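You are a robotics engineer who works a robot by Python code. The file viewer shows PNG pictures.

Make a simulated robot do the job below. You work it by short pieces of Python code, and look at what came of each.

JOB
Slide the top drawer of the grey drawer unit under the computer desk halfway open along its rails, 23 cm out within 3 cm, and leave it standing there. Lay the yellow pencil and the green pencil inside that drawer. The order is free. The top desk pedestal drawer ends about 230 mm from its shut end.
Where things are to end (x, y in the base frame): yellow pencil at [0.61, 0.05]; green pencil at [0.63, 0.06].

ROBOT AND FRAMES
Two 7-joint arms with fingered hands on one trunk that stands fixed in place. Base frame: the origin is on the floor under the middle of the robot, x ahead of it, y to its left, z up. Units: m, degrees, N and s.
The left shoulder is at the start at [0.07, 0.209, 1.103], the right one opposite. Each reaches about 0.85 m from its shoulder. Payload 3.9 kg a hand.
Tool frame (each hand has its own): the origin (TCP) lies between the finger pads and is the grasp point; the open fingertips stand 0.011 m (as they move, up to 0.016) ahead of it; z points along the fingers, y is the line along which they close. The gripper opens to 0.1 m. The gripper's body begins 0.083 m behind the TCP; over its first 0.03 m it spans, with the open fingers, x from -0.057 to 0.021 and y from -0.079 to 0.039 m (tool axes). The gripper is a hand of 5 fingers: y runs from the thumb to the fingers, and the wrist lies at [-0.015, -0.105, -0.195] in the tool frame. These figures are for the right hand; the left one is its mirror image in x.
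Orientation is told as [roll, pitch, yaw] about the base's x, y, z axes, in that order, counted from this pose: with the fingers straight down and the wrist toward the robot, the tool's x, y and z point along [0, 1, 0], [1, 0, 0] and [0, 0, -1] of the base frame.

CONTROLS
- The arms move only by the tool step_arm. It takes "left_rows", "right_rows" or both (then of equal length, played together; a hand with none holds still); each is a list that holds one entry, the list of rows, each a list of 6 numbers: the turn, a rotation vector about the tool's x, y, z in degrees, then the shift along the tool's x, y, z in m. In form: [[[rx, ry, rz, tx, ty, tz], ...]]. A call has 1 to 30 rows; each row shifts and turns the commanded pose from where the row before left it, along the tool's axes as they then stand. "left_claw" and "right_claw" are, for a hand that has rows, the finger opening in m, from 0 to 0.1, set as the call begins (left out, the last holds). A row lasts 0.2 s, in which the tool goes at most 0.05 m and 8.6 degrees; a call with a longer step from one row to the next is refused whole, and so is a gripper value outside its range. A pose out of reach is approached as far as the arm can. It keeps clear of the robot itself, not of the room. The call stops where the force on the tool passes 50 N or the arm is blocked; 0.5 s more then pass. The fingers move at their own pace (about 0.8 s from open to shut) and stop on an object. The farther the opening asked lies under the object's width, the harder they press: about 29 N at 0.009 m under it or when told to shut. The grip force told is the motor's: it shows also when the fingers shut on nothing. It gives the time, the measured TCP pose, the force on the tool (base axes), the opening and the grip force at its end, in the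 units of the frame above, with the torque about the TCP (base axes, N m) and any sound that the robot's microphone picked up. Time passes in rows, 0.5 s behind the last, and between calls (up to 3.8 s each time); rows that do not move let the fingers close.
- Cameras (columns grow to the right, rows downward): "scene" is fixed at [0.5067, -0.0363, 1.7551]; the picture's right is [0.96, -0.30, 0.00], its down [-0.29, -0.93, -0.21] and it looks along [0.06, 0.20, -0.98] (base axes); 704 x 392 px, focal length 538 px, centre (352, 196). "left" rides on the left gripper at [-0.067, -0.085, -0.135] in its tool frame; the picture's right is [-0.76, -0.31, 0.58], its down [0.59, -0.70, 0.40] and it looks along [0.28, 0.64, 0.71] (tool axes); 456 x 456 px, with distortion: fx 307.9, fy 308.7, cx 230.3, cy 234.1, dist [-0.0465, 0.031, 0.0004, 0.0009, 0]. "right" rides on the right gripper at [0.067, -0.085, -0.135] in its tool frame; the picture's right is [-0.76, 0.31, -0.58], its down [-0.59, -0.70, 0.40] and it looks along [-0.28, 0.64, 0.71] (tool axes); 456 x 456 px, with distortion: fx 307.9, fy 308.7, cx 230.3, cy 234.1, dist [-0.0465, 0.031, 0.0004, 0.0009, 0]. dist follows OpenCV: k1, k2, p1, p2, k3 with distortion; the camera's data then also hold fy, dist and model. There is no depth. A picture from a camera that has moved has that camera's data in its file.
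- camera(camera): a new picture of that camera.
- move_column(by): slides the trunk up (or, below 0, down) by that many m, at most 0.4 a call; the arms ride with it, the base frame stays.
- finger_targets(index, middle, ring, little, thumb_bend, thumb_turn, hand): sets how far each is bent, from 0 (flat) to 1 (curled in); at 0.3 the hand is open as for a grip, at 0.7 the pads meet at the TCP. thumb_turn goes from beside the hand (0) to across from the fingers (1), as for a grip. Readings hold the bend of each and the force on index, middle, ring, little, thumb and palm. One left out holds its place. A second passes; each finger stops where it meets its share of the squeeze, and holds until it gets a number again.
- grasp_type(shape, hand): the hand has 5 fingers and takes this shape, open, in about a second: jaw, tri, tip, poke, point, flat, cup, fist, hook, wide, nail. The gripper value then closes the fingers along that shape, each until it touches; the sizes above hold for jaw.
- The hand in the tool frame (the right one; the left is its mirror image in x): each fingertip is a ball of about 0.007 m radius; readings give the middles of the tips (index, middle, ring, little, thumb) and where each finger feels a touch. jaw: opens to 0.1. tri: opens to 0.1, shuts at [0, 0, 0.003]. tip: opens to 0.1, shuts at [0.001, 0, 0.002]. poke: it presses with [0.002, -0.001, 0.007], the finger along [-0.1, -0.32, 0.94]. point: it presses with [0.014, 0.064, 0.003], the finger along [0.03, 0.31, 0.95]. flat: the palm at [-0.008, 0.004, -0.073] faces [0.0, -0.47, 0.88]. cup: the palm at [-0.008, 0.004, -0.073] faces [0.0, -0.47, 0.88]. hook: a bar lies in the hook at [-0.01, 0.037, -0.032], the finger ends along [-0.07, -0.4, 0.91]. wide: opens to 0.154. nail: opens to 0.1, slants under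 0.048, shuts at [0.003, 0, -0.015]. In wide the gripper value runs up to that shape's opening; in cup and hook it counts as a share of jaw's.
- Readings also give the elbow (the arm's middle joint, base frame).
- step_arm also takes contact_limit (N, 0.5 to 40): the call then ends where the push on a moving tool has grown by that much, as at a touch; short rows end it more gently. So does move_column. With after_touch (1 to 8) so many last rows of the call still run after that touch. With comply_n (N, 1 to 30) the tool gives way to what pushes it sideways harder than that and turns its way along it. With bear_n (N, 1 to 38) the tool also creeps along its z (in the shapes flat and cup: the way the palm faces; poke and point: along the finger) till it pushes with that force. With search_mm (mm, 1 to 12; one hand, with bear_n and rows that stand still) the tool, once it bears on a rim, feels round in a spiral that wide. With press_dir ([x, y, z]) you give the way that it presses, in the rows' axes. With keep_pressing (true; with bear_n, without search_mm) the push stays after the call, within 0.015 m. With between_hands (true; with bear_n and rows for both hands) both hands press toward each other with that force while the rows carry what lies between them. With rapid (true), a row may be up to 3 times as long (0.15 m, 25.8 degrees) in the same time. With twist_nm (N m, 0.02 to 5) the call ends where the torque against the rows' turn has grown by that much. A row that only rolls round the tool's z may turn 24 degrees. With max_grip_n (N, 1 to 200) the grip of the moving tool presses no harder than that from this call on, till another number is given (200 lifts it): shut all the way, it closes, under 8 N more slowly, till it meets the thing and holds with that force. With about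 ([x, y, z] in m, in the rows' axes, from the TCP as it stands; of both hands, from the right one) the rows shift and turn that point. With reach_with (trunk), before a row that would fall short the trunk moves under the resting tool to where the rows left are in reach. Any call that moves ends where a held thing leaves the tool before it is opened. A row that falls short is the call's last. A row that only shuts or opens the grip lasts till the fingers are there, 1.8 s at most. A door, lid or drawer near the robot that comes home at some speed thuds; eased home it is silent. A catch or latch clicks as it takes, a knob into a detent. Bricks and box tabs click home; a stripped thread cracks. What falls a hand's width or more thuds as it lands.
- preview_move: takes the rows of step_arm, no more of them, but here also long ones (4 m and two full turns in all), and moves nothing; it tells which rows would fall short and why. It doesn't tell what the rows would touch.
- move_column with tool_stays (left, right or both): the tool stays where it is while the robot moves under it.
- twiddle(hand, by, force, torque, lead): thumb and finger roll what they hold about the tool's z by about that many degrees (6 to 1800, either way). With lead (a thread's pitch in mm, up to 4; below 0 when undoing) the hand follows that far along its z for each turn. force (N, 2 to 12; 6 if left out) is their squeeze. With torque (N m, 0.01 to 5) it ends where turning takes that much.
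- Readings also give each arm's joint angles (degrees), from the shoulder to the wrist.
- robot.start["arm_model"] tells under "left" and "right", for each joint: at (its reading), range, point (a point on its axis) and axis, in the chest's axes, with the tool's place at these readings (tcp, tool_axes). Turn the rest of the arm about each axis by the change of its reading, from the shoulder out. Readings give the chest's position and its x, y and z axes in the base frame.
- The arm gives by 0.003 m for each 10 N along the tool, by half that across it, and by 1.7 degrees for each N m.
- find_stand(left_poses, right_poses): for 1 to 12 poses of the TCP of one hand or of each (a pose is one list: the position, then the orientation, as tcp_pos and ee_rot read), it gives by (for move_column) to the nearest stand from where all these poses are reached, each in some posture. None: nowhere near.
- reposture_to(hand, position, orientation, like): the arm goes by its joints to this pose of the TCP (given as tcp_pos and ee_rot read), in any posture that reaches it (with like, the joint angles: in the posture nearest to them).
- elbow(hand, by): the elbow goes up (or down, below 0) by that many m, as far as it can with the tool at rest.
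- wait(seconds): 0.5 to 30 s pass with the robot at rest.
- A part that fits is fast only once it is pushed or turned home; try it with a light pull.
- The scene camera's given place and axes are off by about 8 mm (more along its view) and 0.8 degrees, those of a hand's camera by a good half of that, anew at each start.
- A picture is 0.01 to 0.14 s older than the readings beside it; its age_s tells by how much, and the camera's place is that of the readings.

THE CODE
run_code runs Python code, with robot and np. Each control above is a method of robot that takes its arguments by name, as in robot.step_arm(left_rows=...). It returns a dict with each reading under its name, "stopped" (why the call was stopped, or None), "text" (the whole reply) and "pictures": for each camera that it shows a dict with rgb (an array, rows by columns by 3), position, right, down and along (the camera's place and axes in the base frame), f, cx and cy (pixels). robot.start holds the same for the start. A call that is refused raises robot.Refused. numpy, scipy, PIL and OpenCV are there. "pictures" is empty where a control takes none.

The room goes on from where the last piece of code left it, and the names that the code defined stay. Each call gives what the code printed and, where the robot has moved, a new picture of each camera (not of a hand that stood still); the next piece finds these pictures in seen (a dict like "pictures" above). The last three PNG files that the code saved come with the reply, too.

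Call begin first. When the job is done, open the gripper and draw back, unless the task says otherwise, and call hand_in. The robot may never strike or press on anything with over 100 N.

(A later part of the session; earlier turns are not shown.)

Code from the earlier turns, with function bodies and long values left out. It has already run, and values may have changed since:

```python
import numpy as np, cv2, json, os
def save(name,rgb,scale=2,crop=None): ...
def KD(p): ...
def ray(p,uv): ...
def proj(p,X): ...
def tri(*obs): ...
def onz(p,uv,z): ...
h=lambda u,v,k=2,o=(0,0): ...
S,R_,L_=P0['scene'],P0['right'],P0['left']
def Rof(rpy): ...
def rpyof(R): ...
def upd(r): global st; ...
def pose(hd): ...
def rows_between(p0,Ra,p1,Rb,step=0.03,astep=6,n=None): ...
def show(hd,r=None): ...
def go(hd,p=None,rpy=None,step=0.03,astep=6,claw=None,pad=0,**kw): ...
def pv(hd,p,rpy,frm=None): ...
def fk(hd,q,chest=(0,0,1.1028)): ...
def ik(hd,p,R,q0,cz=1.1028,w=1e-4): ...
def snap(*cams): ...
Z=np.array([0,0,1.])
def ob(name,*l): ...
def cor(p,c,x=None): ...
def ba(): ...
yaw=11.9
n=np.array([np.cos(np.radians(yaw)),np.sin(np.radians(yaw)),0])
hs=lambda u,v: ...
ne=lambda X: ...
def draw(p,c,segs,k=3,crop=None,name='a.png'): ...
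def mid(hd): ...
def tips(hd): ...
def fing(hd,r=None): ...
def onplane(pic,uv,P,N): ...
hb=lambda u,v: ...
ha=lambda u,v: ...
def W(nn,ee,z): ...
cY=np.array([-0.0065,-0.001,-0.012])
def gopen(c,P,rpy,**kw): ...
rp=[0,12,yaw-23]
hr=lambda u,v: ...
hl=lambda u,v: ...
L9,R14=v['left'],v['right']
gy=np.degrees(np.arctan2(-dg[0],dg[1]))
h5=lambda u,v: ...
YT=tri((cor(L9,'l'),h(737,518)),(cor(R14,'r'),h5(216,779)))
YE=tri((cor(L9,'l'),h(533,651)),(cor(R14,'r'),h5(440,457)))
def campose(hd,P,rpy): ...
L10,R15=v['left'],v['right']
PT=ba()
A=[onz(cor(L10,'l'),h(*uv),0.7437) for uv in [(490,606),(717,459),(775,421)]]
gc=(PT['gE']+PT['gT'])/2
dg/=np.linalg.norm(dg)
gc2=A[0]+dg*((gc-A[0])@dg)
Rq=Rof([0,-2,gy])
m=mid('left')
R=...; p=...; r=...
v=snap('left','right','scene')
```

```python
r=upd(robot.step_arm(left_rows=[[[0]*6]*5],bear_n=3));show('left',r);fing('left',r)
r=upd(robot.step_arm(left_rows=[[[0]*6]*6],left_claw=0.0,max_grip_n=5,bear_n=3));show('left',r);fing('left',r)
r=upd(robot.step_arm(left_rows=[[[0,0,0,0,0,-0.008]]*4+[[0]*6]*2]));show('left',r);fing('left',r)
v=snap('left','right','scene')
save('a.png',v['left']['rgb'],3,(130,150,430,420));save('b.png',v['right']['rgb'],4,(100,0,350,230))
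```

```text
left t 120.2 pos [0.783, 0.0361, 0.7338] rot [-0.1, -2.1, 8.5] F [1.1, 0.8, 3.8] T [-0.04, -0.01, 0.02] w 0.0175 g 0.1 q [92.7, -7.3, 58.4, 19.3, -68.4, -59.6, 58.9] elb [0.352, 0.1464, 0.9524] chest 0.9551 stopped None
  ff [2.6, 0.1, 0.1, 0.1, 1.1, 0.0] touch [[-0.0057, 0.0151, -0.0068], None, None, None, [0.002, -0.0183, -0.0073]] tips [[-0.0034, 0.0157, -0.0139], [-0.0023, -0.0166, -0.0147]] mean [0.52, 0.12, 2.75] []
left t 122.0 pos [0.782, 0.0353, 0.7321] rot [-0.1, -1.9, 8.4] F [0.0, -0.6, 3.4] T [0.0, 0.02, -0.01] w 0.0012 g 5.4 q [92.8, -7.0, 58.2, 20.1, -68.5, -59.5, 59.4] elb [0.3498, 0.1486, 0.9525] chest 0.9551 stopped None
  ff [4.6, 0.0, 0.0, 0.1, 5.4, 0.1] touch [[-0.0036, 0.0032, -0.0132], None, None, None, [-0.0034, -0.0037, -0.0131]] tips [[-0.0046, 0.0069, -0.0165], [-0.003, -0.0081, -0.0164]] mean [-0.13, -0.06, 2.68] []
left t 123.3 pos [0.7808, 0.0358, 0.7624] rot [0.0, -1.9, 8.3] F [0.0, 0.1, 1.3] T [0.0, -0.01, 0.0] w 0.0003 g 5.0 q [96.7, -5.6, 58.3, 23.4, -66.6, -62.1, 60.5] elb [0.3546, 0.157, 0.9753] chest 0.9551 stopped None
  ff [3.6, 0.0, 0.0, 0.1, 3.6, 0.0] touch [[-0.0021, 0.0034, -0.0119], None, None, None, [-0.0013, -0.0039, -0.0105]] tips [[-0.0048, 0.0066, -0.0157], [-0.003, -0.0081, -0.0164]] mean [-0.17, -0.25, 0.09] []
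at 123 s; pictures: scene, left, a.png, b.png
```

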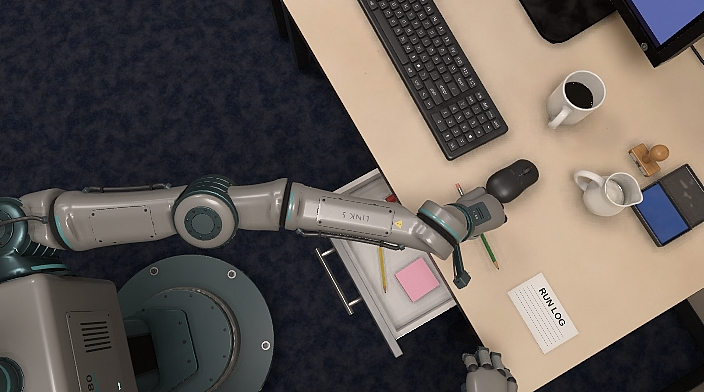

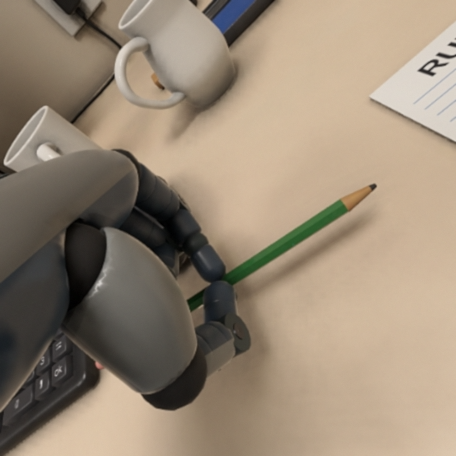

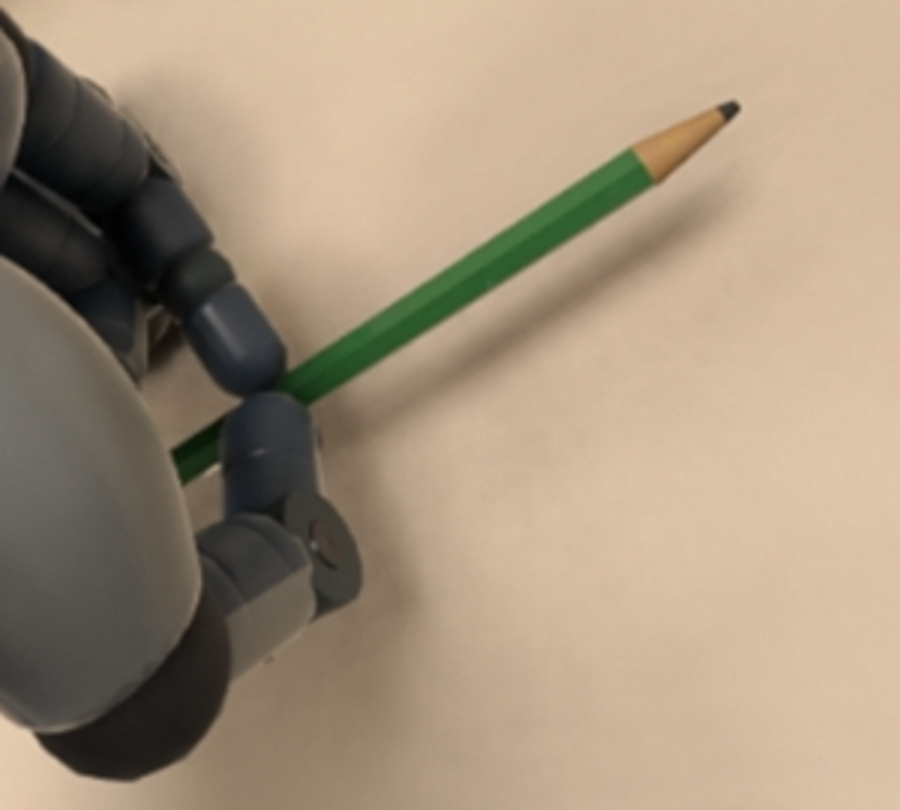

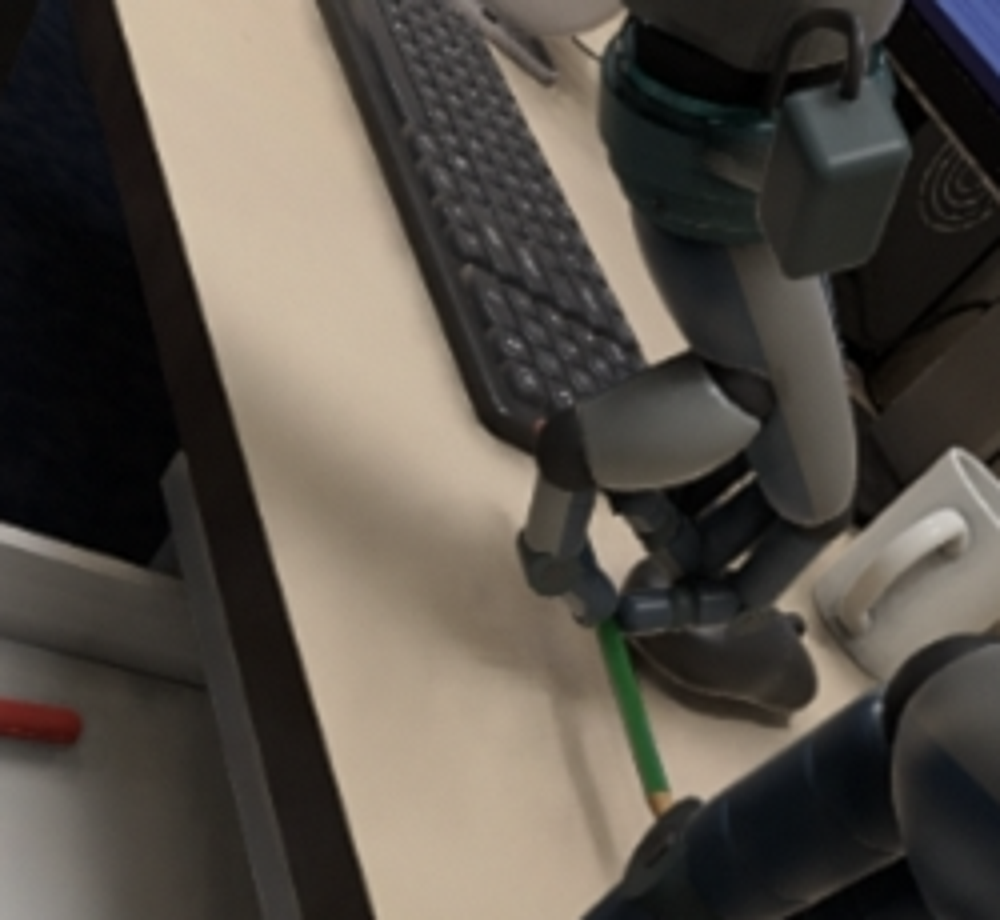

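```python
cG=np.array([-0.003,-0.001,-0.012])
p,R=pose('left')
go('left',p+Z*0.025-n*0.015,None,step=0.008)
rp=[0,12,yaw-25]
r=gopen(cG,W(0.66,-0.085,0.81),[0,5,yaw-14],step=0.012,astep=3);fing('left',r)
r=gopen(cG,W(0.575,-0.074,0.80),rp,step=0.012,astep=3,pad=1);fing('left',r)
go('right',[0.60,-0.22,0.81],[0,-5,80],step=0.03)
go('right',[0.60,-0.22,0.74],[0,-5,80],step=0.03)
v=snap('left','right','scene');fing('left')
save('a.png',v['right']['rgb'],4,(60,0,380,340))
```

```text
left t 124.6 pos [0.7674, 0.0326, 0.7884] rot [0.0, -1.9, 8.3] F [0.1, -0.1, -0.5] T [0.01, 0.0, -0.03] w 0.0003 g 5.3 q [103.9, -0.2, 56.4, 37.4, -67.0, -63.3, 68.0] elb [0.3527, 0.1837, 1.0094] chest 0.9551 stopped None
left t 126.9 pos [0.663, 0.0553, 0.7985] rot [0.3, 4.8, -1.9] F [-0.4, -0.5, -0.3] T [0.02, 0.02, -0.01] w 0.0002 g 5.0 q [117.9, 20.5, 56.2, 77.5, -68.2, -63.3, 71.9] elb [0.3252, 0.2845, 1.0688] chest 0.954 stopped None
  ff [3.5, 0.1, 0.1, 0.0, 3.6, 0.0] touch [[-0.0022, 0.0036, -0.0108], None, None, None, [-0.0022, -0.0045, -0.0108]] tips [[-0.0048, 0.0066, -0.0157], [-0.003, -0.0081, -0.0164]] mean None []
left t 129.1 pos [0.5787, 0.0485, 0.7871] rot [-0.3, 12.1, -12.9] F [0.1, -0.5, -0.6] T [0.02, -0.01, 0.01] w 0.0004 g 5.4 q [121.1, 28.9, 57.9, 93.9, -64.3, -65.8, 66.8] elb [0.3008, 0.3254, 1.0797] chest 0.955 stopped None
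  ff [4.1, 0.0, 0.0, 0.1, 3.9, 0.1] touch [[-0.0025, 0.0036, -0.0108], None, None, None, [-0.0015, -0.0035, -0.0094]] tips [[-0.0052, 0.0072, -0.0162], [-0.0009, -0.0088, -0.0166]] mean None []
right t 130.4 pos [0.6002, -0.2222, 0.8108] rot [0.0, -4.8, 80.0] F [0.3, -0.2, 0.3] T [0.01, -0.03, 0.01] w 0.0357 g 0.0 q [121.5, 46.0, 45.2, 72.0, 1.0, -76.5, -58.1] elb [0.2672, -0.3997, 1.0494] chest 0.955 stopped None
right t 131.5 pos [0.5995, -0.2181, 0.7374] rot [0.1, -4.9, 80.0] F [-0.7, -0.4, 0.4] T [-0.01, -0.03, 0.01] w 0.0357 g 0.1 q [114.0, 45.7, 44.7, 72.4, -0.6, -68.8, -66.0] elb [0.2768, -0.4009, 1.027] chest 0.955 stopped None
  ff [4.0, 0.0, 0.1, 0.0, 4.1, 0.0] touch [[-0.0025, 0.0026, -0.0109], None, None, None, [-0.002, -0.0034, -0.0103]] tips [[-0.0052, 0.0072, -0.0162], [-0.0009, -0.0088, -0.0166]] mean [-0.17, -0.25, 0.09] []
at 131 s; pictures: scene, right, left, a.png
```

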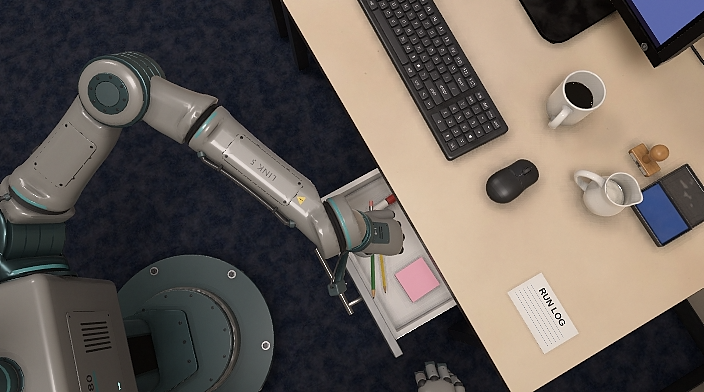

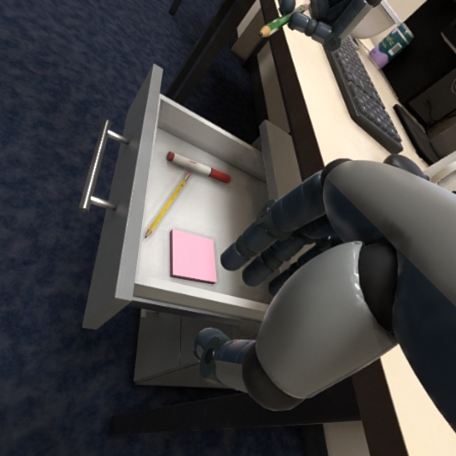

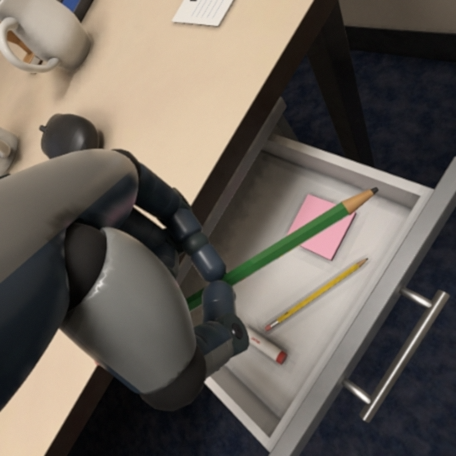

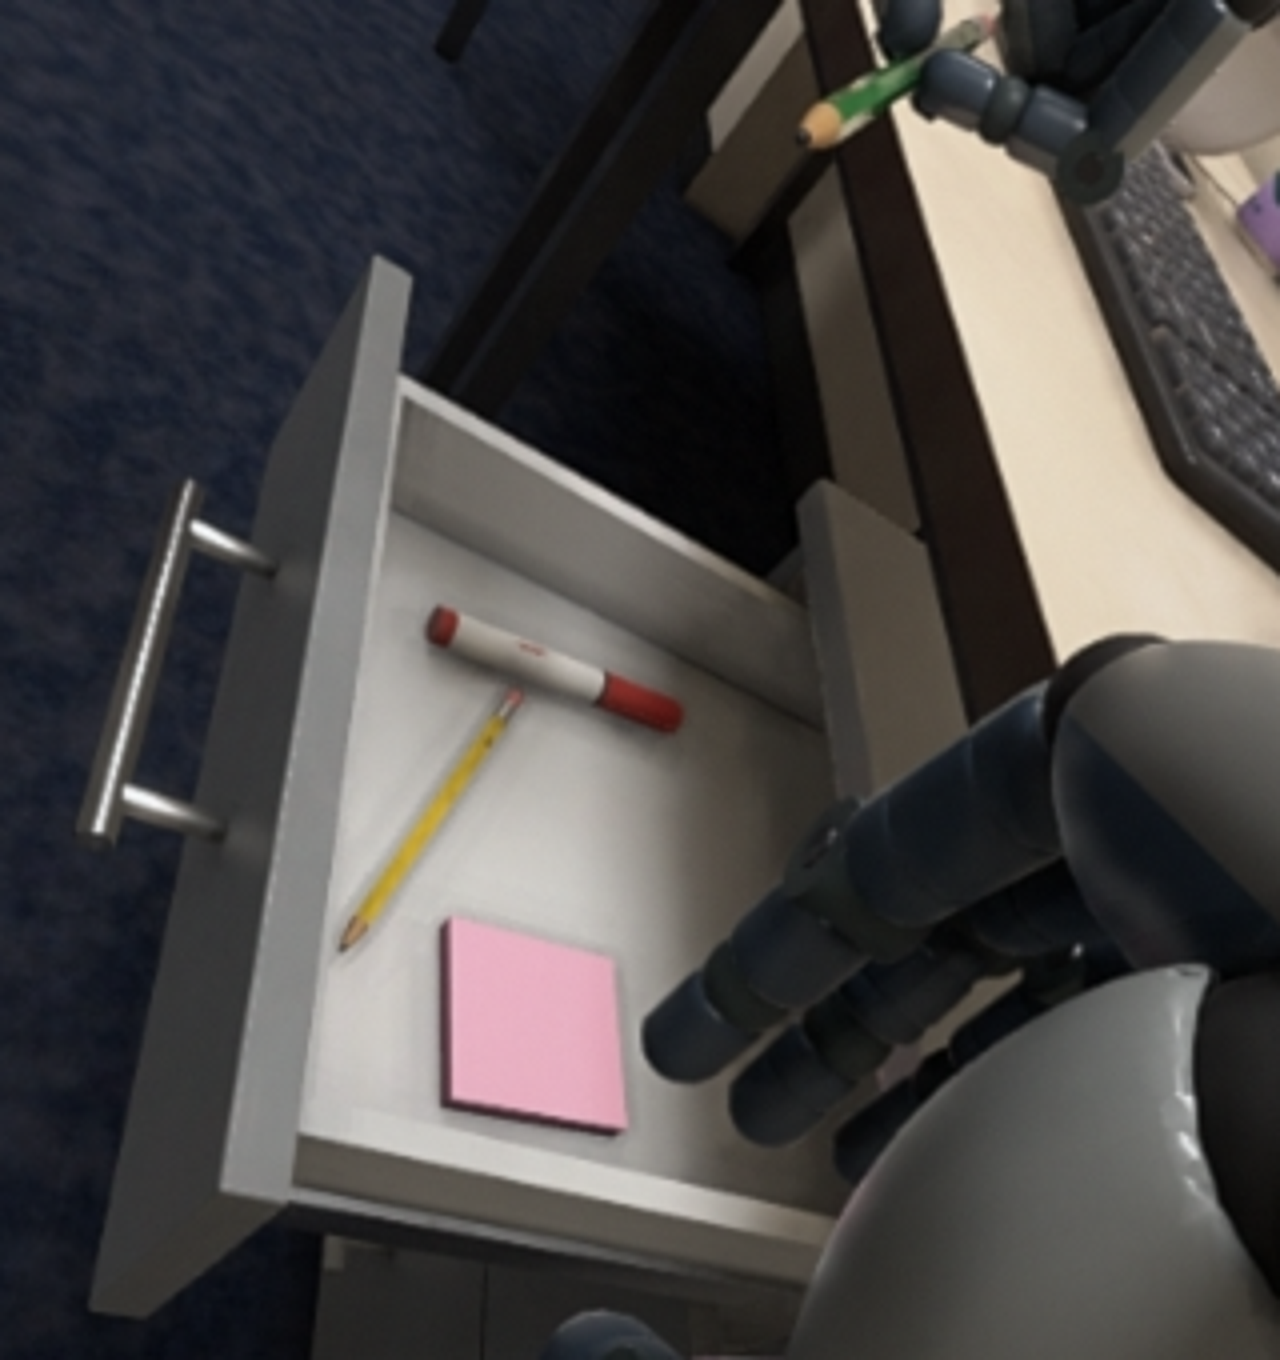

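```python
p,R=pose('left')
Tt=tri((cor(v['left'],'l'),(377,189)),(cor(v['right'],'r'),hr(800,137)));print(Tt,R.T@(Tt[0]-p))
r=gopen(cG,W(0.575,-0.074,0.652),rp,step=0.014);fing('left',r)
if not r['stopped']:
    r=gopen(cG,W(0.615,-0.074,0.61),rp,step=0.008,contact_limit=4);fing('left',r)
if not r['stopped']:
    r=gopen(cG,W(0.634,-0.073,0.55),rp,step=0.005,contact_limit=3);fing('left',r)
if not r['stopped']:
    r=gopen(cG,W(0.634,-0.073,0.518),rp,step=0.004,contact_limit=3);fing('left',r)
v=snap('left','right','scene')
save('a.png',v['right']['rgb'],5,(100,80,300,300));save('b.png',v['left']['rgb'],2)
```

```text
(array([ 0.5568, -0.0379,  0.7935]), array([0.0009, 0.0009])) [-0.0889 -0.0032 -0.0051]
left t 134.0 pos [0.5748, 0.0498, 0.6417] rot [-0.1, 12.2, -13.4] F [0.0, 0.4, -0.1] T [0.0, 0.0, 0.03] w 0.0003 g 5.1 q [107.3, 24.8, 50.9, 91.7, -84.2, -50.3, 72.2] elb [0.3336, 0.309, 1.0205] chest 0.9549 stopped None
  ff [3.9, 0.0, 0.0, 0.0, 3.9, 0.0] touch [[-0.0023, 0.003, -0.0111], None, None, None, [-0.0014, -0.0035, -0.0097]] tips [[-0.0052, 0.0072, -0.0162], [-0.0029, -0.0085, -0.0161]] mean None []
left t 136.8 pos [0.6177, 0.0575, 0.5965] rot [0.3, 11.9, -12.9] F [0.6, 0.9, -0.2] T [-0.02, 0.03, 0.0] w 0.0003 g 4.6 q [98.6, 20.5, 51.8, 77.5, -83.3, -46.7, 64.0] elb [0.3471, 0.2901, 0.979] chest 0.9554 stopped None
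  ff [3.8, 0.1, 0.0, 0.1, 3.8, 0.0] touch [[-0.002, 0.0026, -0.0111], None, None, None, [-0.0014, -0.0023, -0.0098]] tips [[-0.0052, 0.0072, -0.0162], [-0.0029, -0.0085, -0.0161]] mean None []
left t 139.8 pos [0.6365, 0.064, 0.5392] rot [0.0, 11.9, -13.0] F [-0.4, -0.1, -0.5] T [0.0, 0.02, -0.01] w 0.0003 g 5.2 q [88.9, 16.5, 52.7, 64.9, -83.7, -41.6, 56.7] elb [0.3544, 0.2657, 0.9305] chest 0.9563 stopped None
  ff [3.8, 0.0, 0.0, 0.0, 3.9, 0.0] touch [[-0.0023, 0.0028, -0.0113], None, None, None, [-0.0021, -0.0027, -0.0102]] tips [[-0.0052, 0.0072, -0.0162], [-0.0029, -0.0085, -0.0161]] mean None []
left t 142.0 pos [0.6326, 0.0621, 0.5066] rot [-0.2, 11.9, -13.4] F [0.0, -0.4, -1.1] T [0.01, 0.01, -0.03] w 0.0003 g 5.1 q [84.8, 14.0, 51.5, 60.1, -84.5, -38.2, 54.8] elb [0.353, 0.2573, 0.9119] chest 0.9563 stopped None
  ff [3.8, 0.0, 0.0, 0.0, 3.9, 0.0] touch [[-0.0016, 0.0036, -0.011], None, None, None, [-0.0019, -0.0032, -0.01]] tips [[-0.0052, 0.0072, -0.0162], [-0.0029, -0.0085, -0.0161]] mean None []
at 142 s; pictures: scene, left, a.png, b.png
```

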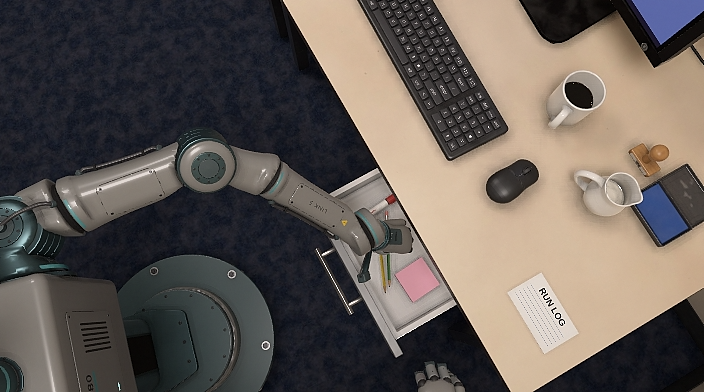

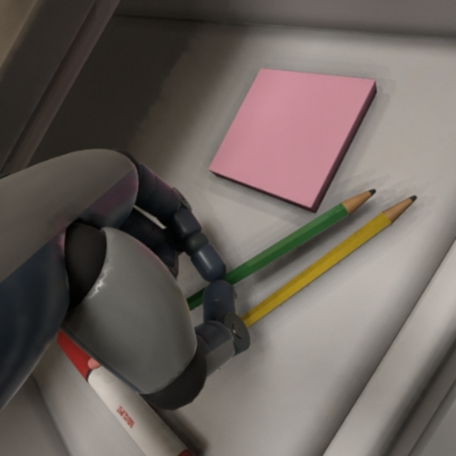

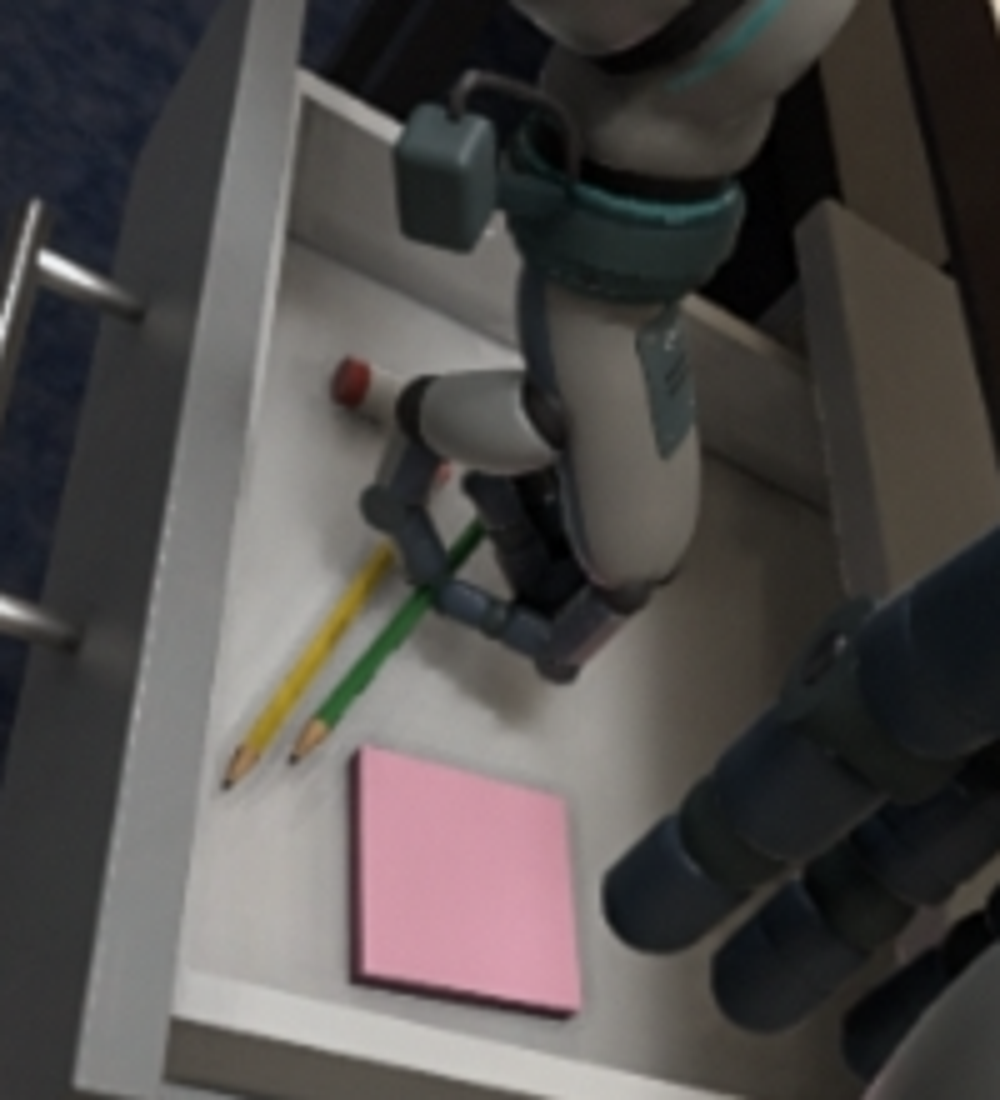

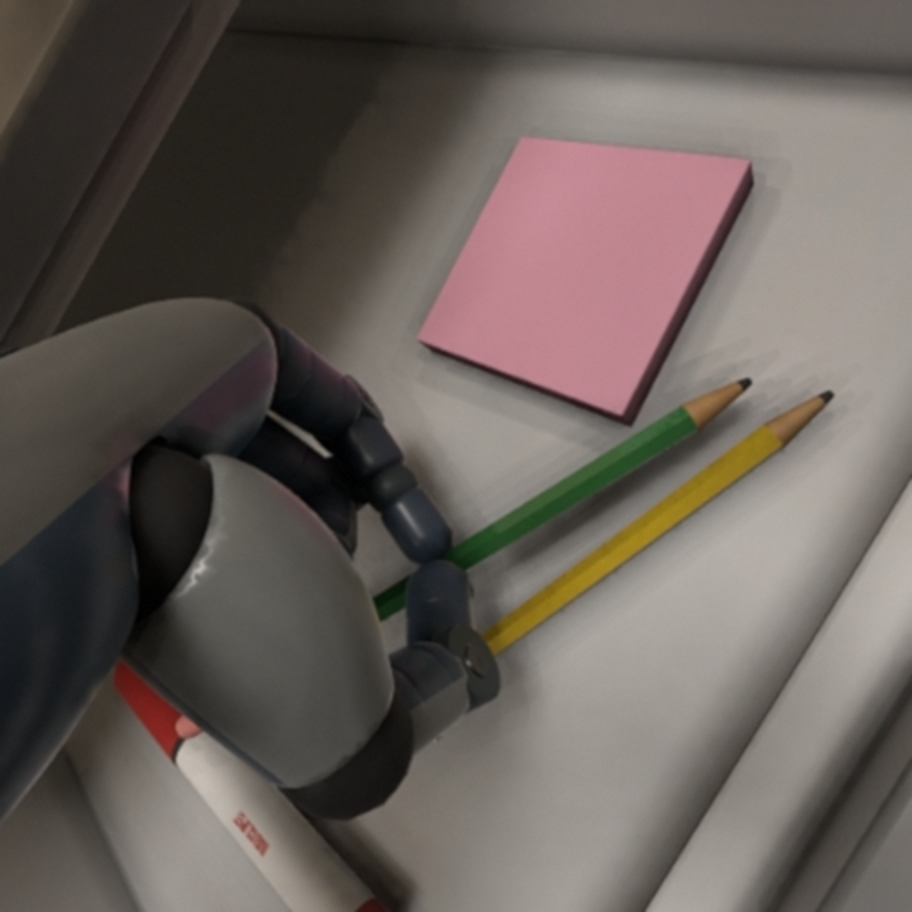

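```python
Tt=tri((cor(v['left'],'l'),h(749,382)),(cor(v['right'],'r'),h5(291,764)));print(Tt,ne(Tt[0]))
r=gopen(cG,W(0.6355,-0.0725,0.497),rp,step=0.0015,contact_limit=2.2);fing('left',r)
p,R=pose('left');print(ne(p+R@cG),tips('left')[[0,4]])
v=snap('left','right')
save('a.png',v['right']['rgb'],5,(100,80,300,300));save('b.png',v['left']['rgb'],2)
```

```text
(array([ 0.6141, -0.0247,  0.5067]), array([0.0003, 0.0003])) [ 0.5959 -0.1508  0.5067]
left t 145.8 pos [0.6352, 0.0622, 0.4843] rot [-0.1, 11.8, -12.9] F [-0.2, -0.5, 0.5] T [0.02, -0.04, 0.02] w 0.0004 g 4.5 q [81.3, 11.6, 51.3, 54.6, -83.4, -36.6, 52.3] elb [0.3535, 0.2463, 0.894] chest 0.9562 stopped stopped in row 15 (left hand): the force on the tool changed by as much as was asked; the commanded pose now lies on the row's line, as far along as the tool got
  ff [4.6, 0.0, 0.1, 0.2, 4.8, 0.0] touch [[-0.0014, 0.0039, -0.0107], None, None, None, [-0.0018, -0.0031, -0.0108]] tips [[-0.0052, 0.0072, -0.0162], [-0.0029, -0.0085, -0.0161]] mean None []
[ 0.6345 -0.0734  0.4963] [[0.6441 0.0548 0.4987]
 [0.6297 0.0605 0.5018]]
at 146 s; pictures: scene, left, a.png, b.png
```

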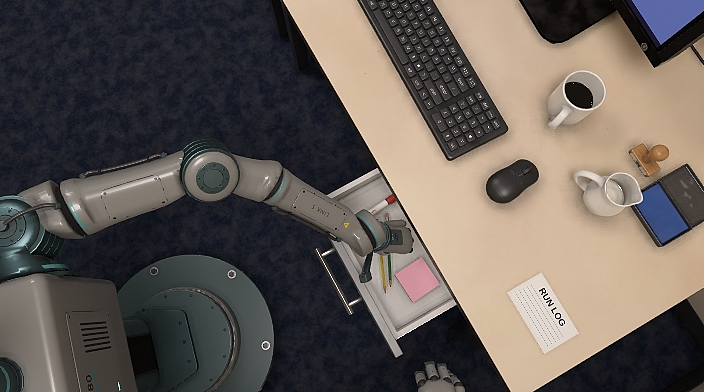

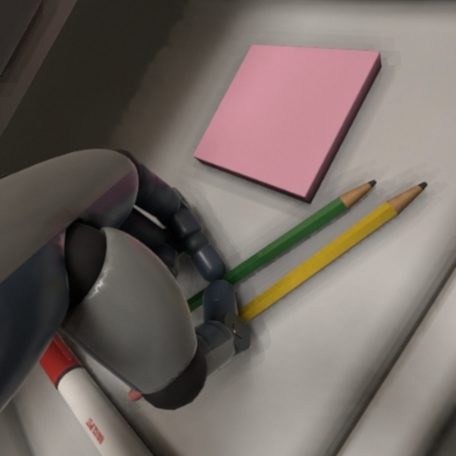

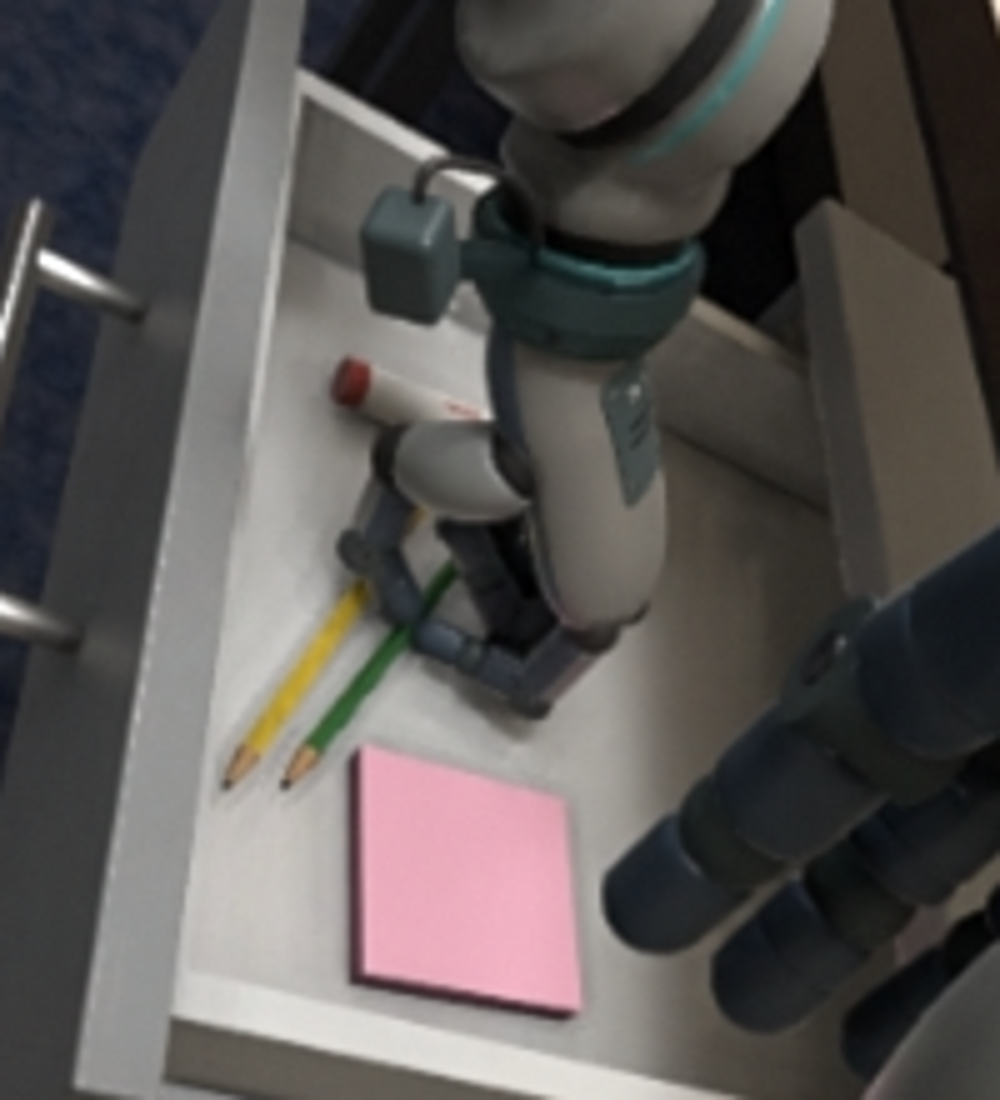

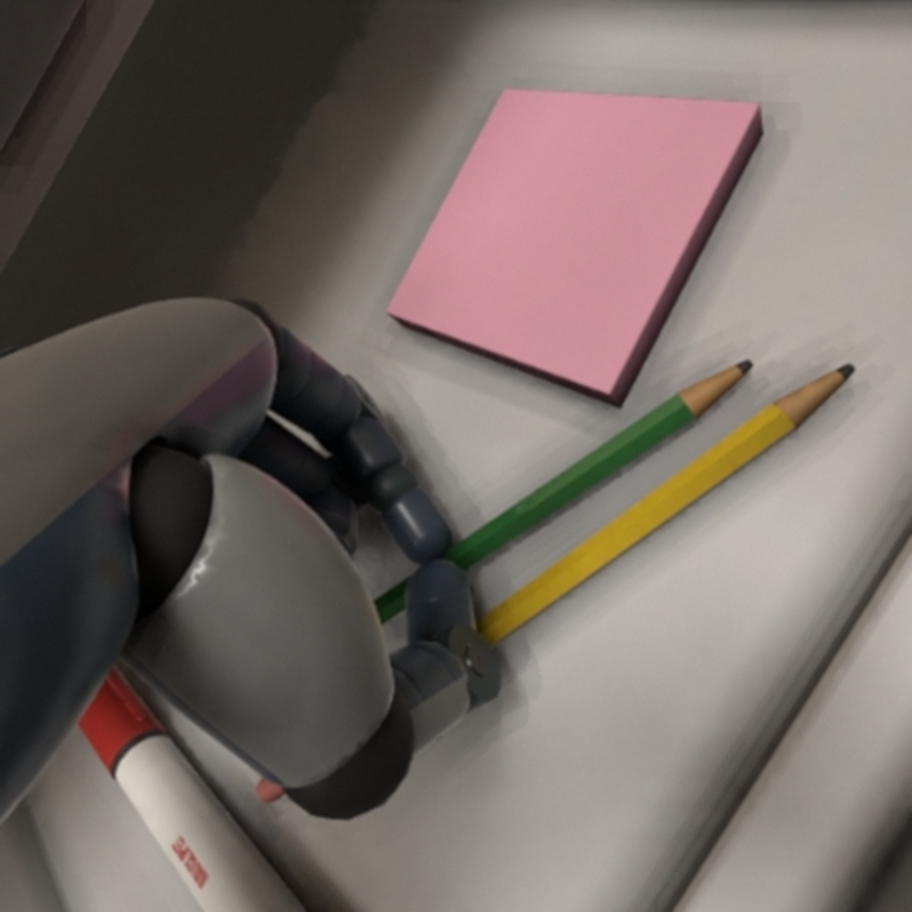

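```python
r=upd(robot.step_arm(left_rows=[[[0,0,0,0,0,-0.001]]+[[0]*6]*4],left_claw=0.008));show('left',r);fing('left',r)
v=snap('left');save('c.png',v['left']['rgb'],2)
p,R=pose('left')
r=go('left',p+Z*0.02,None,step=0.002,contact_limit=4);fing('left',r)
r=go('left',p+Z*0.055,None,step=0.005,contact_limit=4);fing('left',r)
v=snap('left','right','scene')
save('a.png',v['right']['rgb'],5,(100,80,300,300));save('b.png',v['left']['rgb'],2)
```

```text
left t 146.9 pos [0.6364, 0.0626, 0.4841] rot [-0.1, 11.8, -12.9] F [-0.6, -0.1, -0.3] T [-0.01, 0.02, 0.01] w 0.0091 g 0.1 q [81.5, 11.7, 51.3, 54.8, -83.4, -36.6, 52.4] elb [0.3512, 0.2431, 0.896] chest 0.9563 stopped None
  ff [0.2, 0.0, 0.0, 0.1, 0.1, 0.0] touch None tips [[-0.0041, 0.0118, -0.0158], [-0.0032, -0.0122, -0.016]] mean [-0.06, -0.56, 0.22] []
left t 149.4 pos [0.6353, 0.0631, 0.5058] rot [-0.1, 11.8, -12.9] F [0.5, 0.1, 0.4] T [0.03, -0.01, 0.03] w 0.0091 g 0.1 q [85.0, 13.2, 50.6, 59.1, -83.1, -37.8, 54.4] elb [0.3524, 0.2488, 0.9145] chest 0.9563 stopped None
  ff [0.1, 0.1, 0.0, 0.0, 0.0, 0.1] touch None tips [[-0.0039, 0.0125, -0.0146], [-0.002, -0.0119, -0.0155]] mean None []
left t 151.2 pos [0.6372, 0.0618, 0.5395] rot [-0.1, 11.8, -12.9] F [-0.8, -0.6, -0.3] T [0.0, 0.01, 0.0] w 0.0091 g 0.0 q [90.0, 15.0, 50.1, 64.1, -81.3, -40.1, 55.9] elb [0.3547, 0.2607, 0.9345] chest 0.9563 stopped None
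  ff [0.0, 0.0, 0.0, 0.0, 0.0, 0.0] touch None tips [[-0.0039, 0.0125, -0.0146], [-0.002, -0.0119, -0.0155]] mean None []
at 151 s; pictures: scene, left, c.png, a.png, b.png
```

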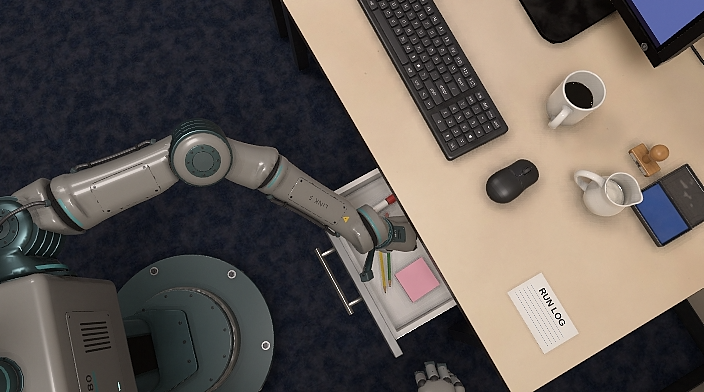

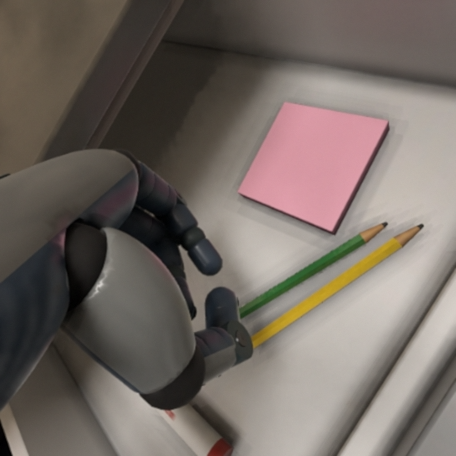

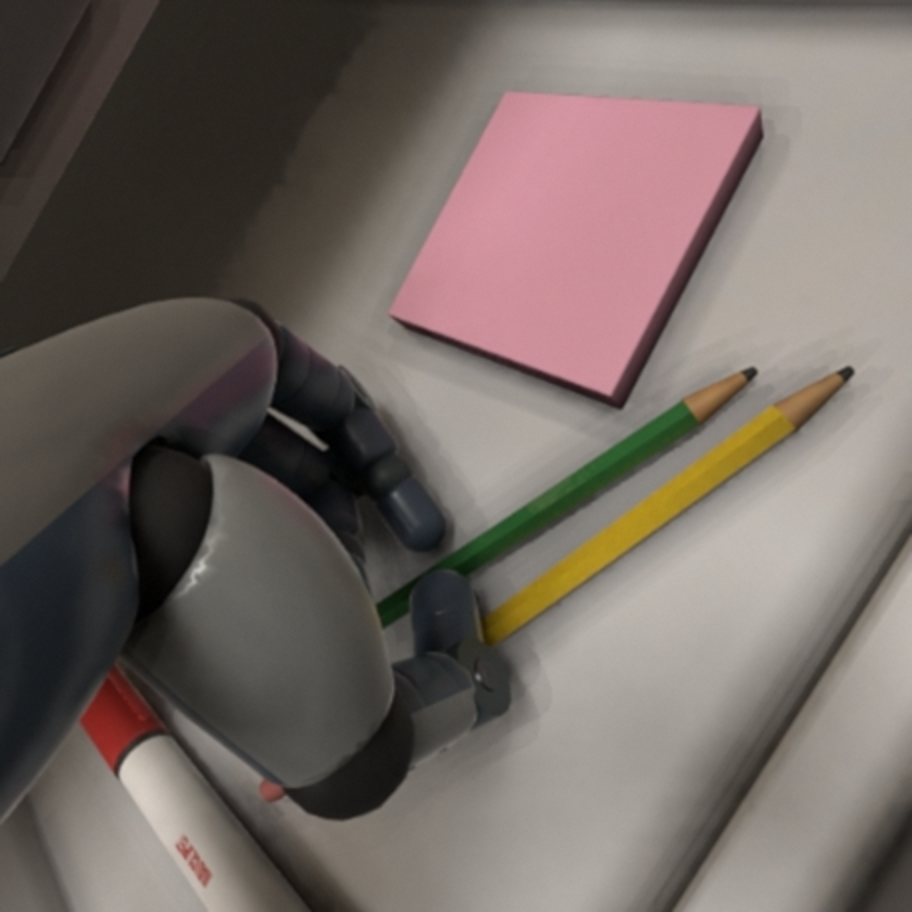

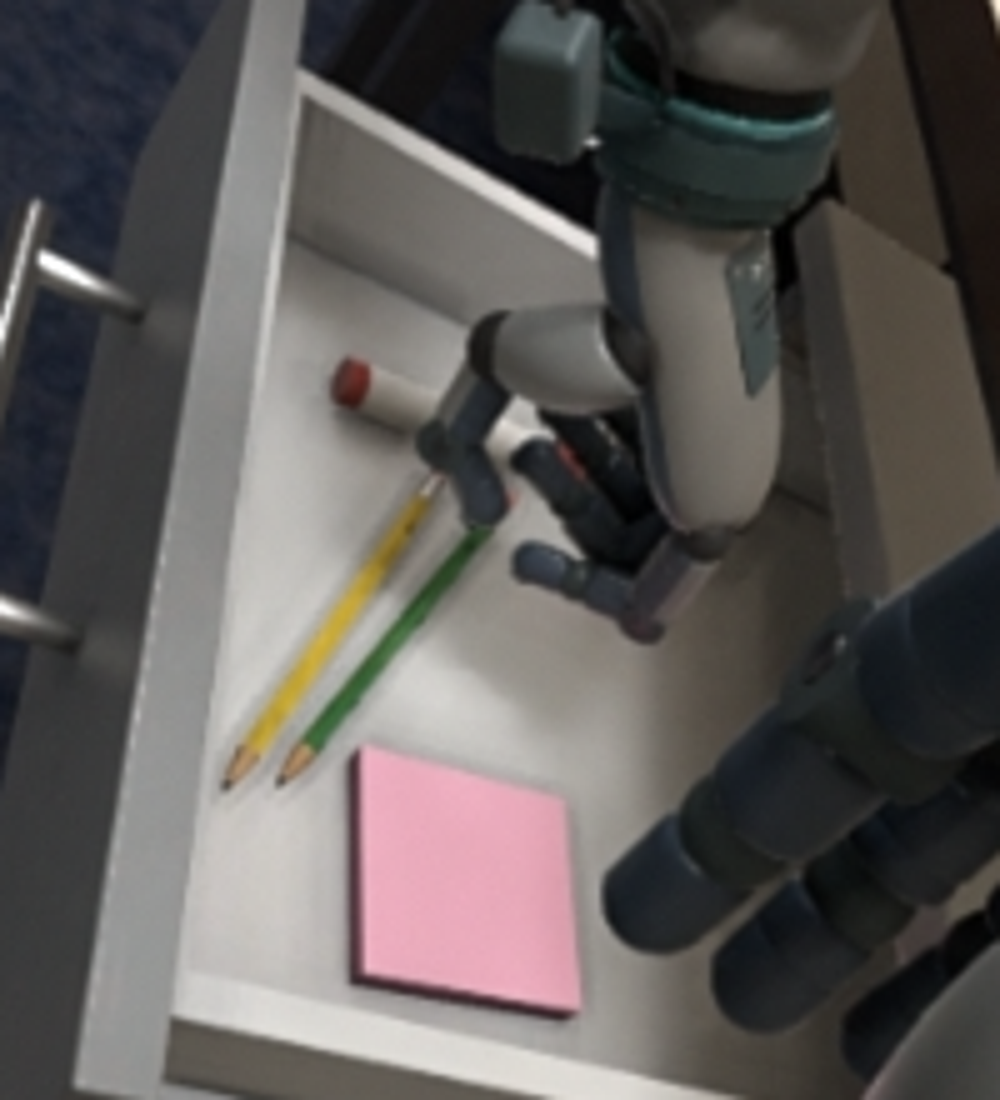

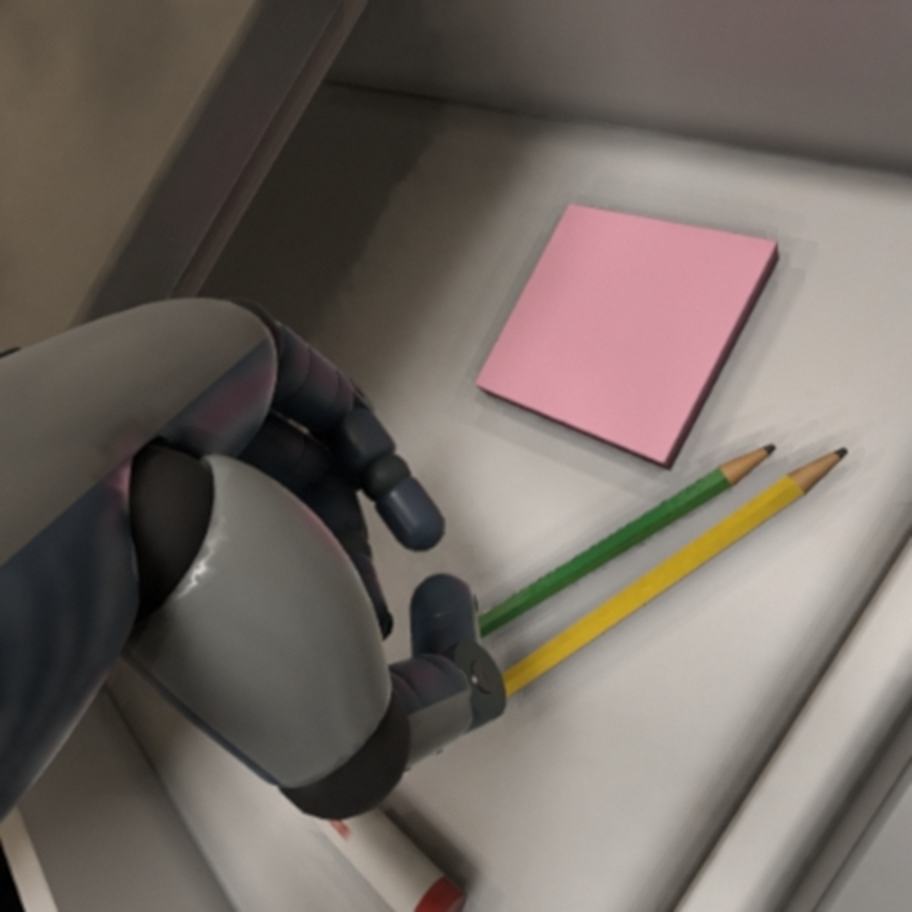

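```python
r=gopen(cG,W(0.612,-0.075,0.61),rp,step=0.01)
r=gopen(cG,W(0.572,-0.075,0.652),rp,step=0.01)
r=gopen(cG,W(0.572,-0.075,0.81),rp,step=0.02)
r=go('left',[0.55,0.13,0.82],[0,12,-13],step=0.02,pad=1)
v=snap('left','right','scene');LF,RF,SF=v['left'],v['right'],v['scene']
save('a.png',RF['rgb'],4,(60,0,380,340));save('b.png',LF['rgb'],4,(230,130,456,400));save('c.png',SF['rgb'],4,(280,150,480,360))
```

```text
left t 153.0 pos [0.6149, 0.0568, 0.5965] rot [-0.1, 12.1, -13.3] F [-0.1, -0.6, -0.7] T [0.01, -0.03, 0.03] w 0.0091 g 0.0 q [99.0, 20.3, 50.9, 78.0, -82.9, -45.6, 63.6] elb [0.3468, 0.2872, 0.9816] chest 0.958 stopped None
left t 154.7 pos [0.5739, 0.0464, 0.6413] rot [0.0, 12.1, -13.3] F [0.8, 0.2, 0.0] T [0.01, -0.01, 0.03] w 0.0091 g 0.1 q [108.7, 23.4, 48.9, 92.0, -83.9, -48.6, 73.1] elb [0.3379, 0.2998, 1.0288] chest 0.958 stopped None
left t 156.7 pos [0.5737, 0.0476, 0.7984] rot [0.4, 12.1, -12.7] F [0.5, 0.9, -0.8] T [0.0, -0.01, -0.02] w 0.0091 g 0.0 q [124.2, 27.8, 55.9, 94.7, -62.2, -65.3, 66.8] elb [0.2992, 0.3232, 1.0921] chest 0.9572 stopped None
left t 158.1 pos [0.5503, 0.1311, 0.82] rot [-0.1, 11.7, -13.3] F [0.1, -0.6, -0.5] T [0.02, -0.03, 0.0] w 0.0091 g 0.1 q [129.9, 44.2, 54.2, 104.2, -62.0, -68.8, 60.5] elb [0.2551, 0.3925, 1.0855] chest 0.9559 stopped None
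at 158 s; pictures: scene, left, a.png, b.png, c.png
```

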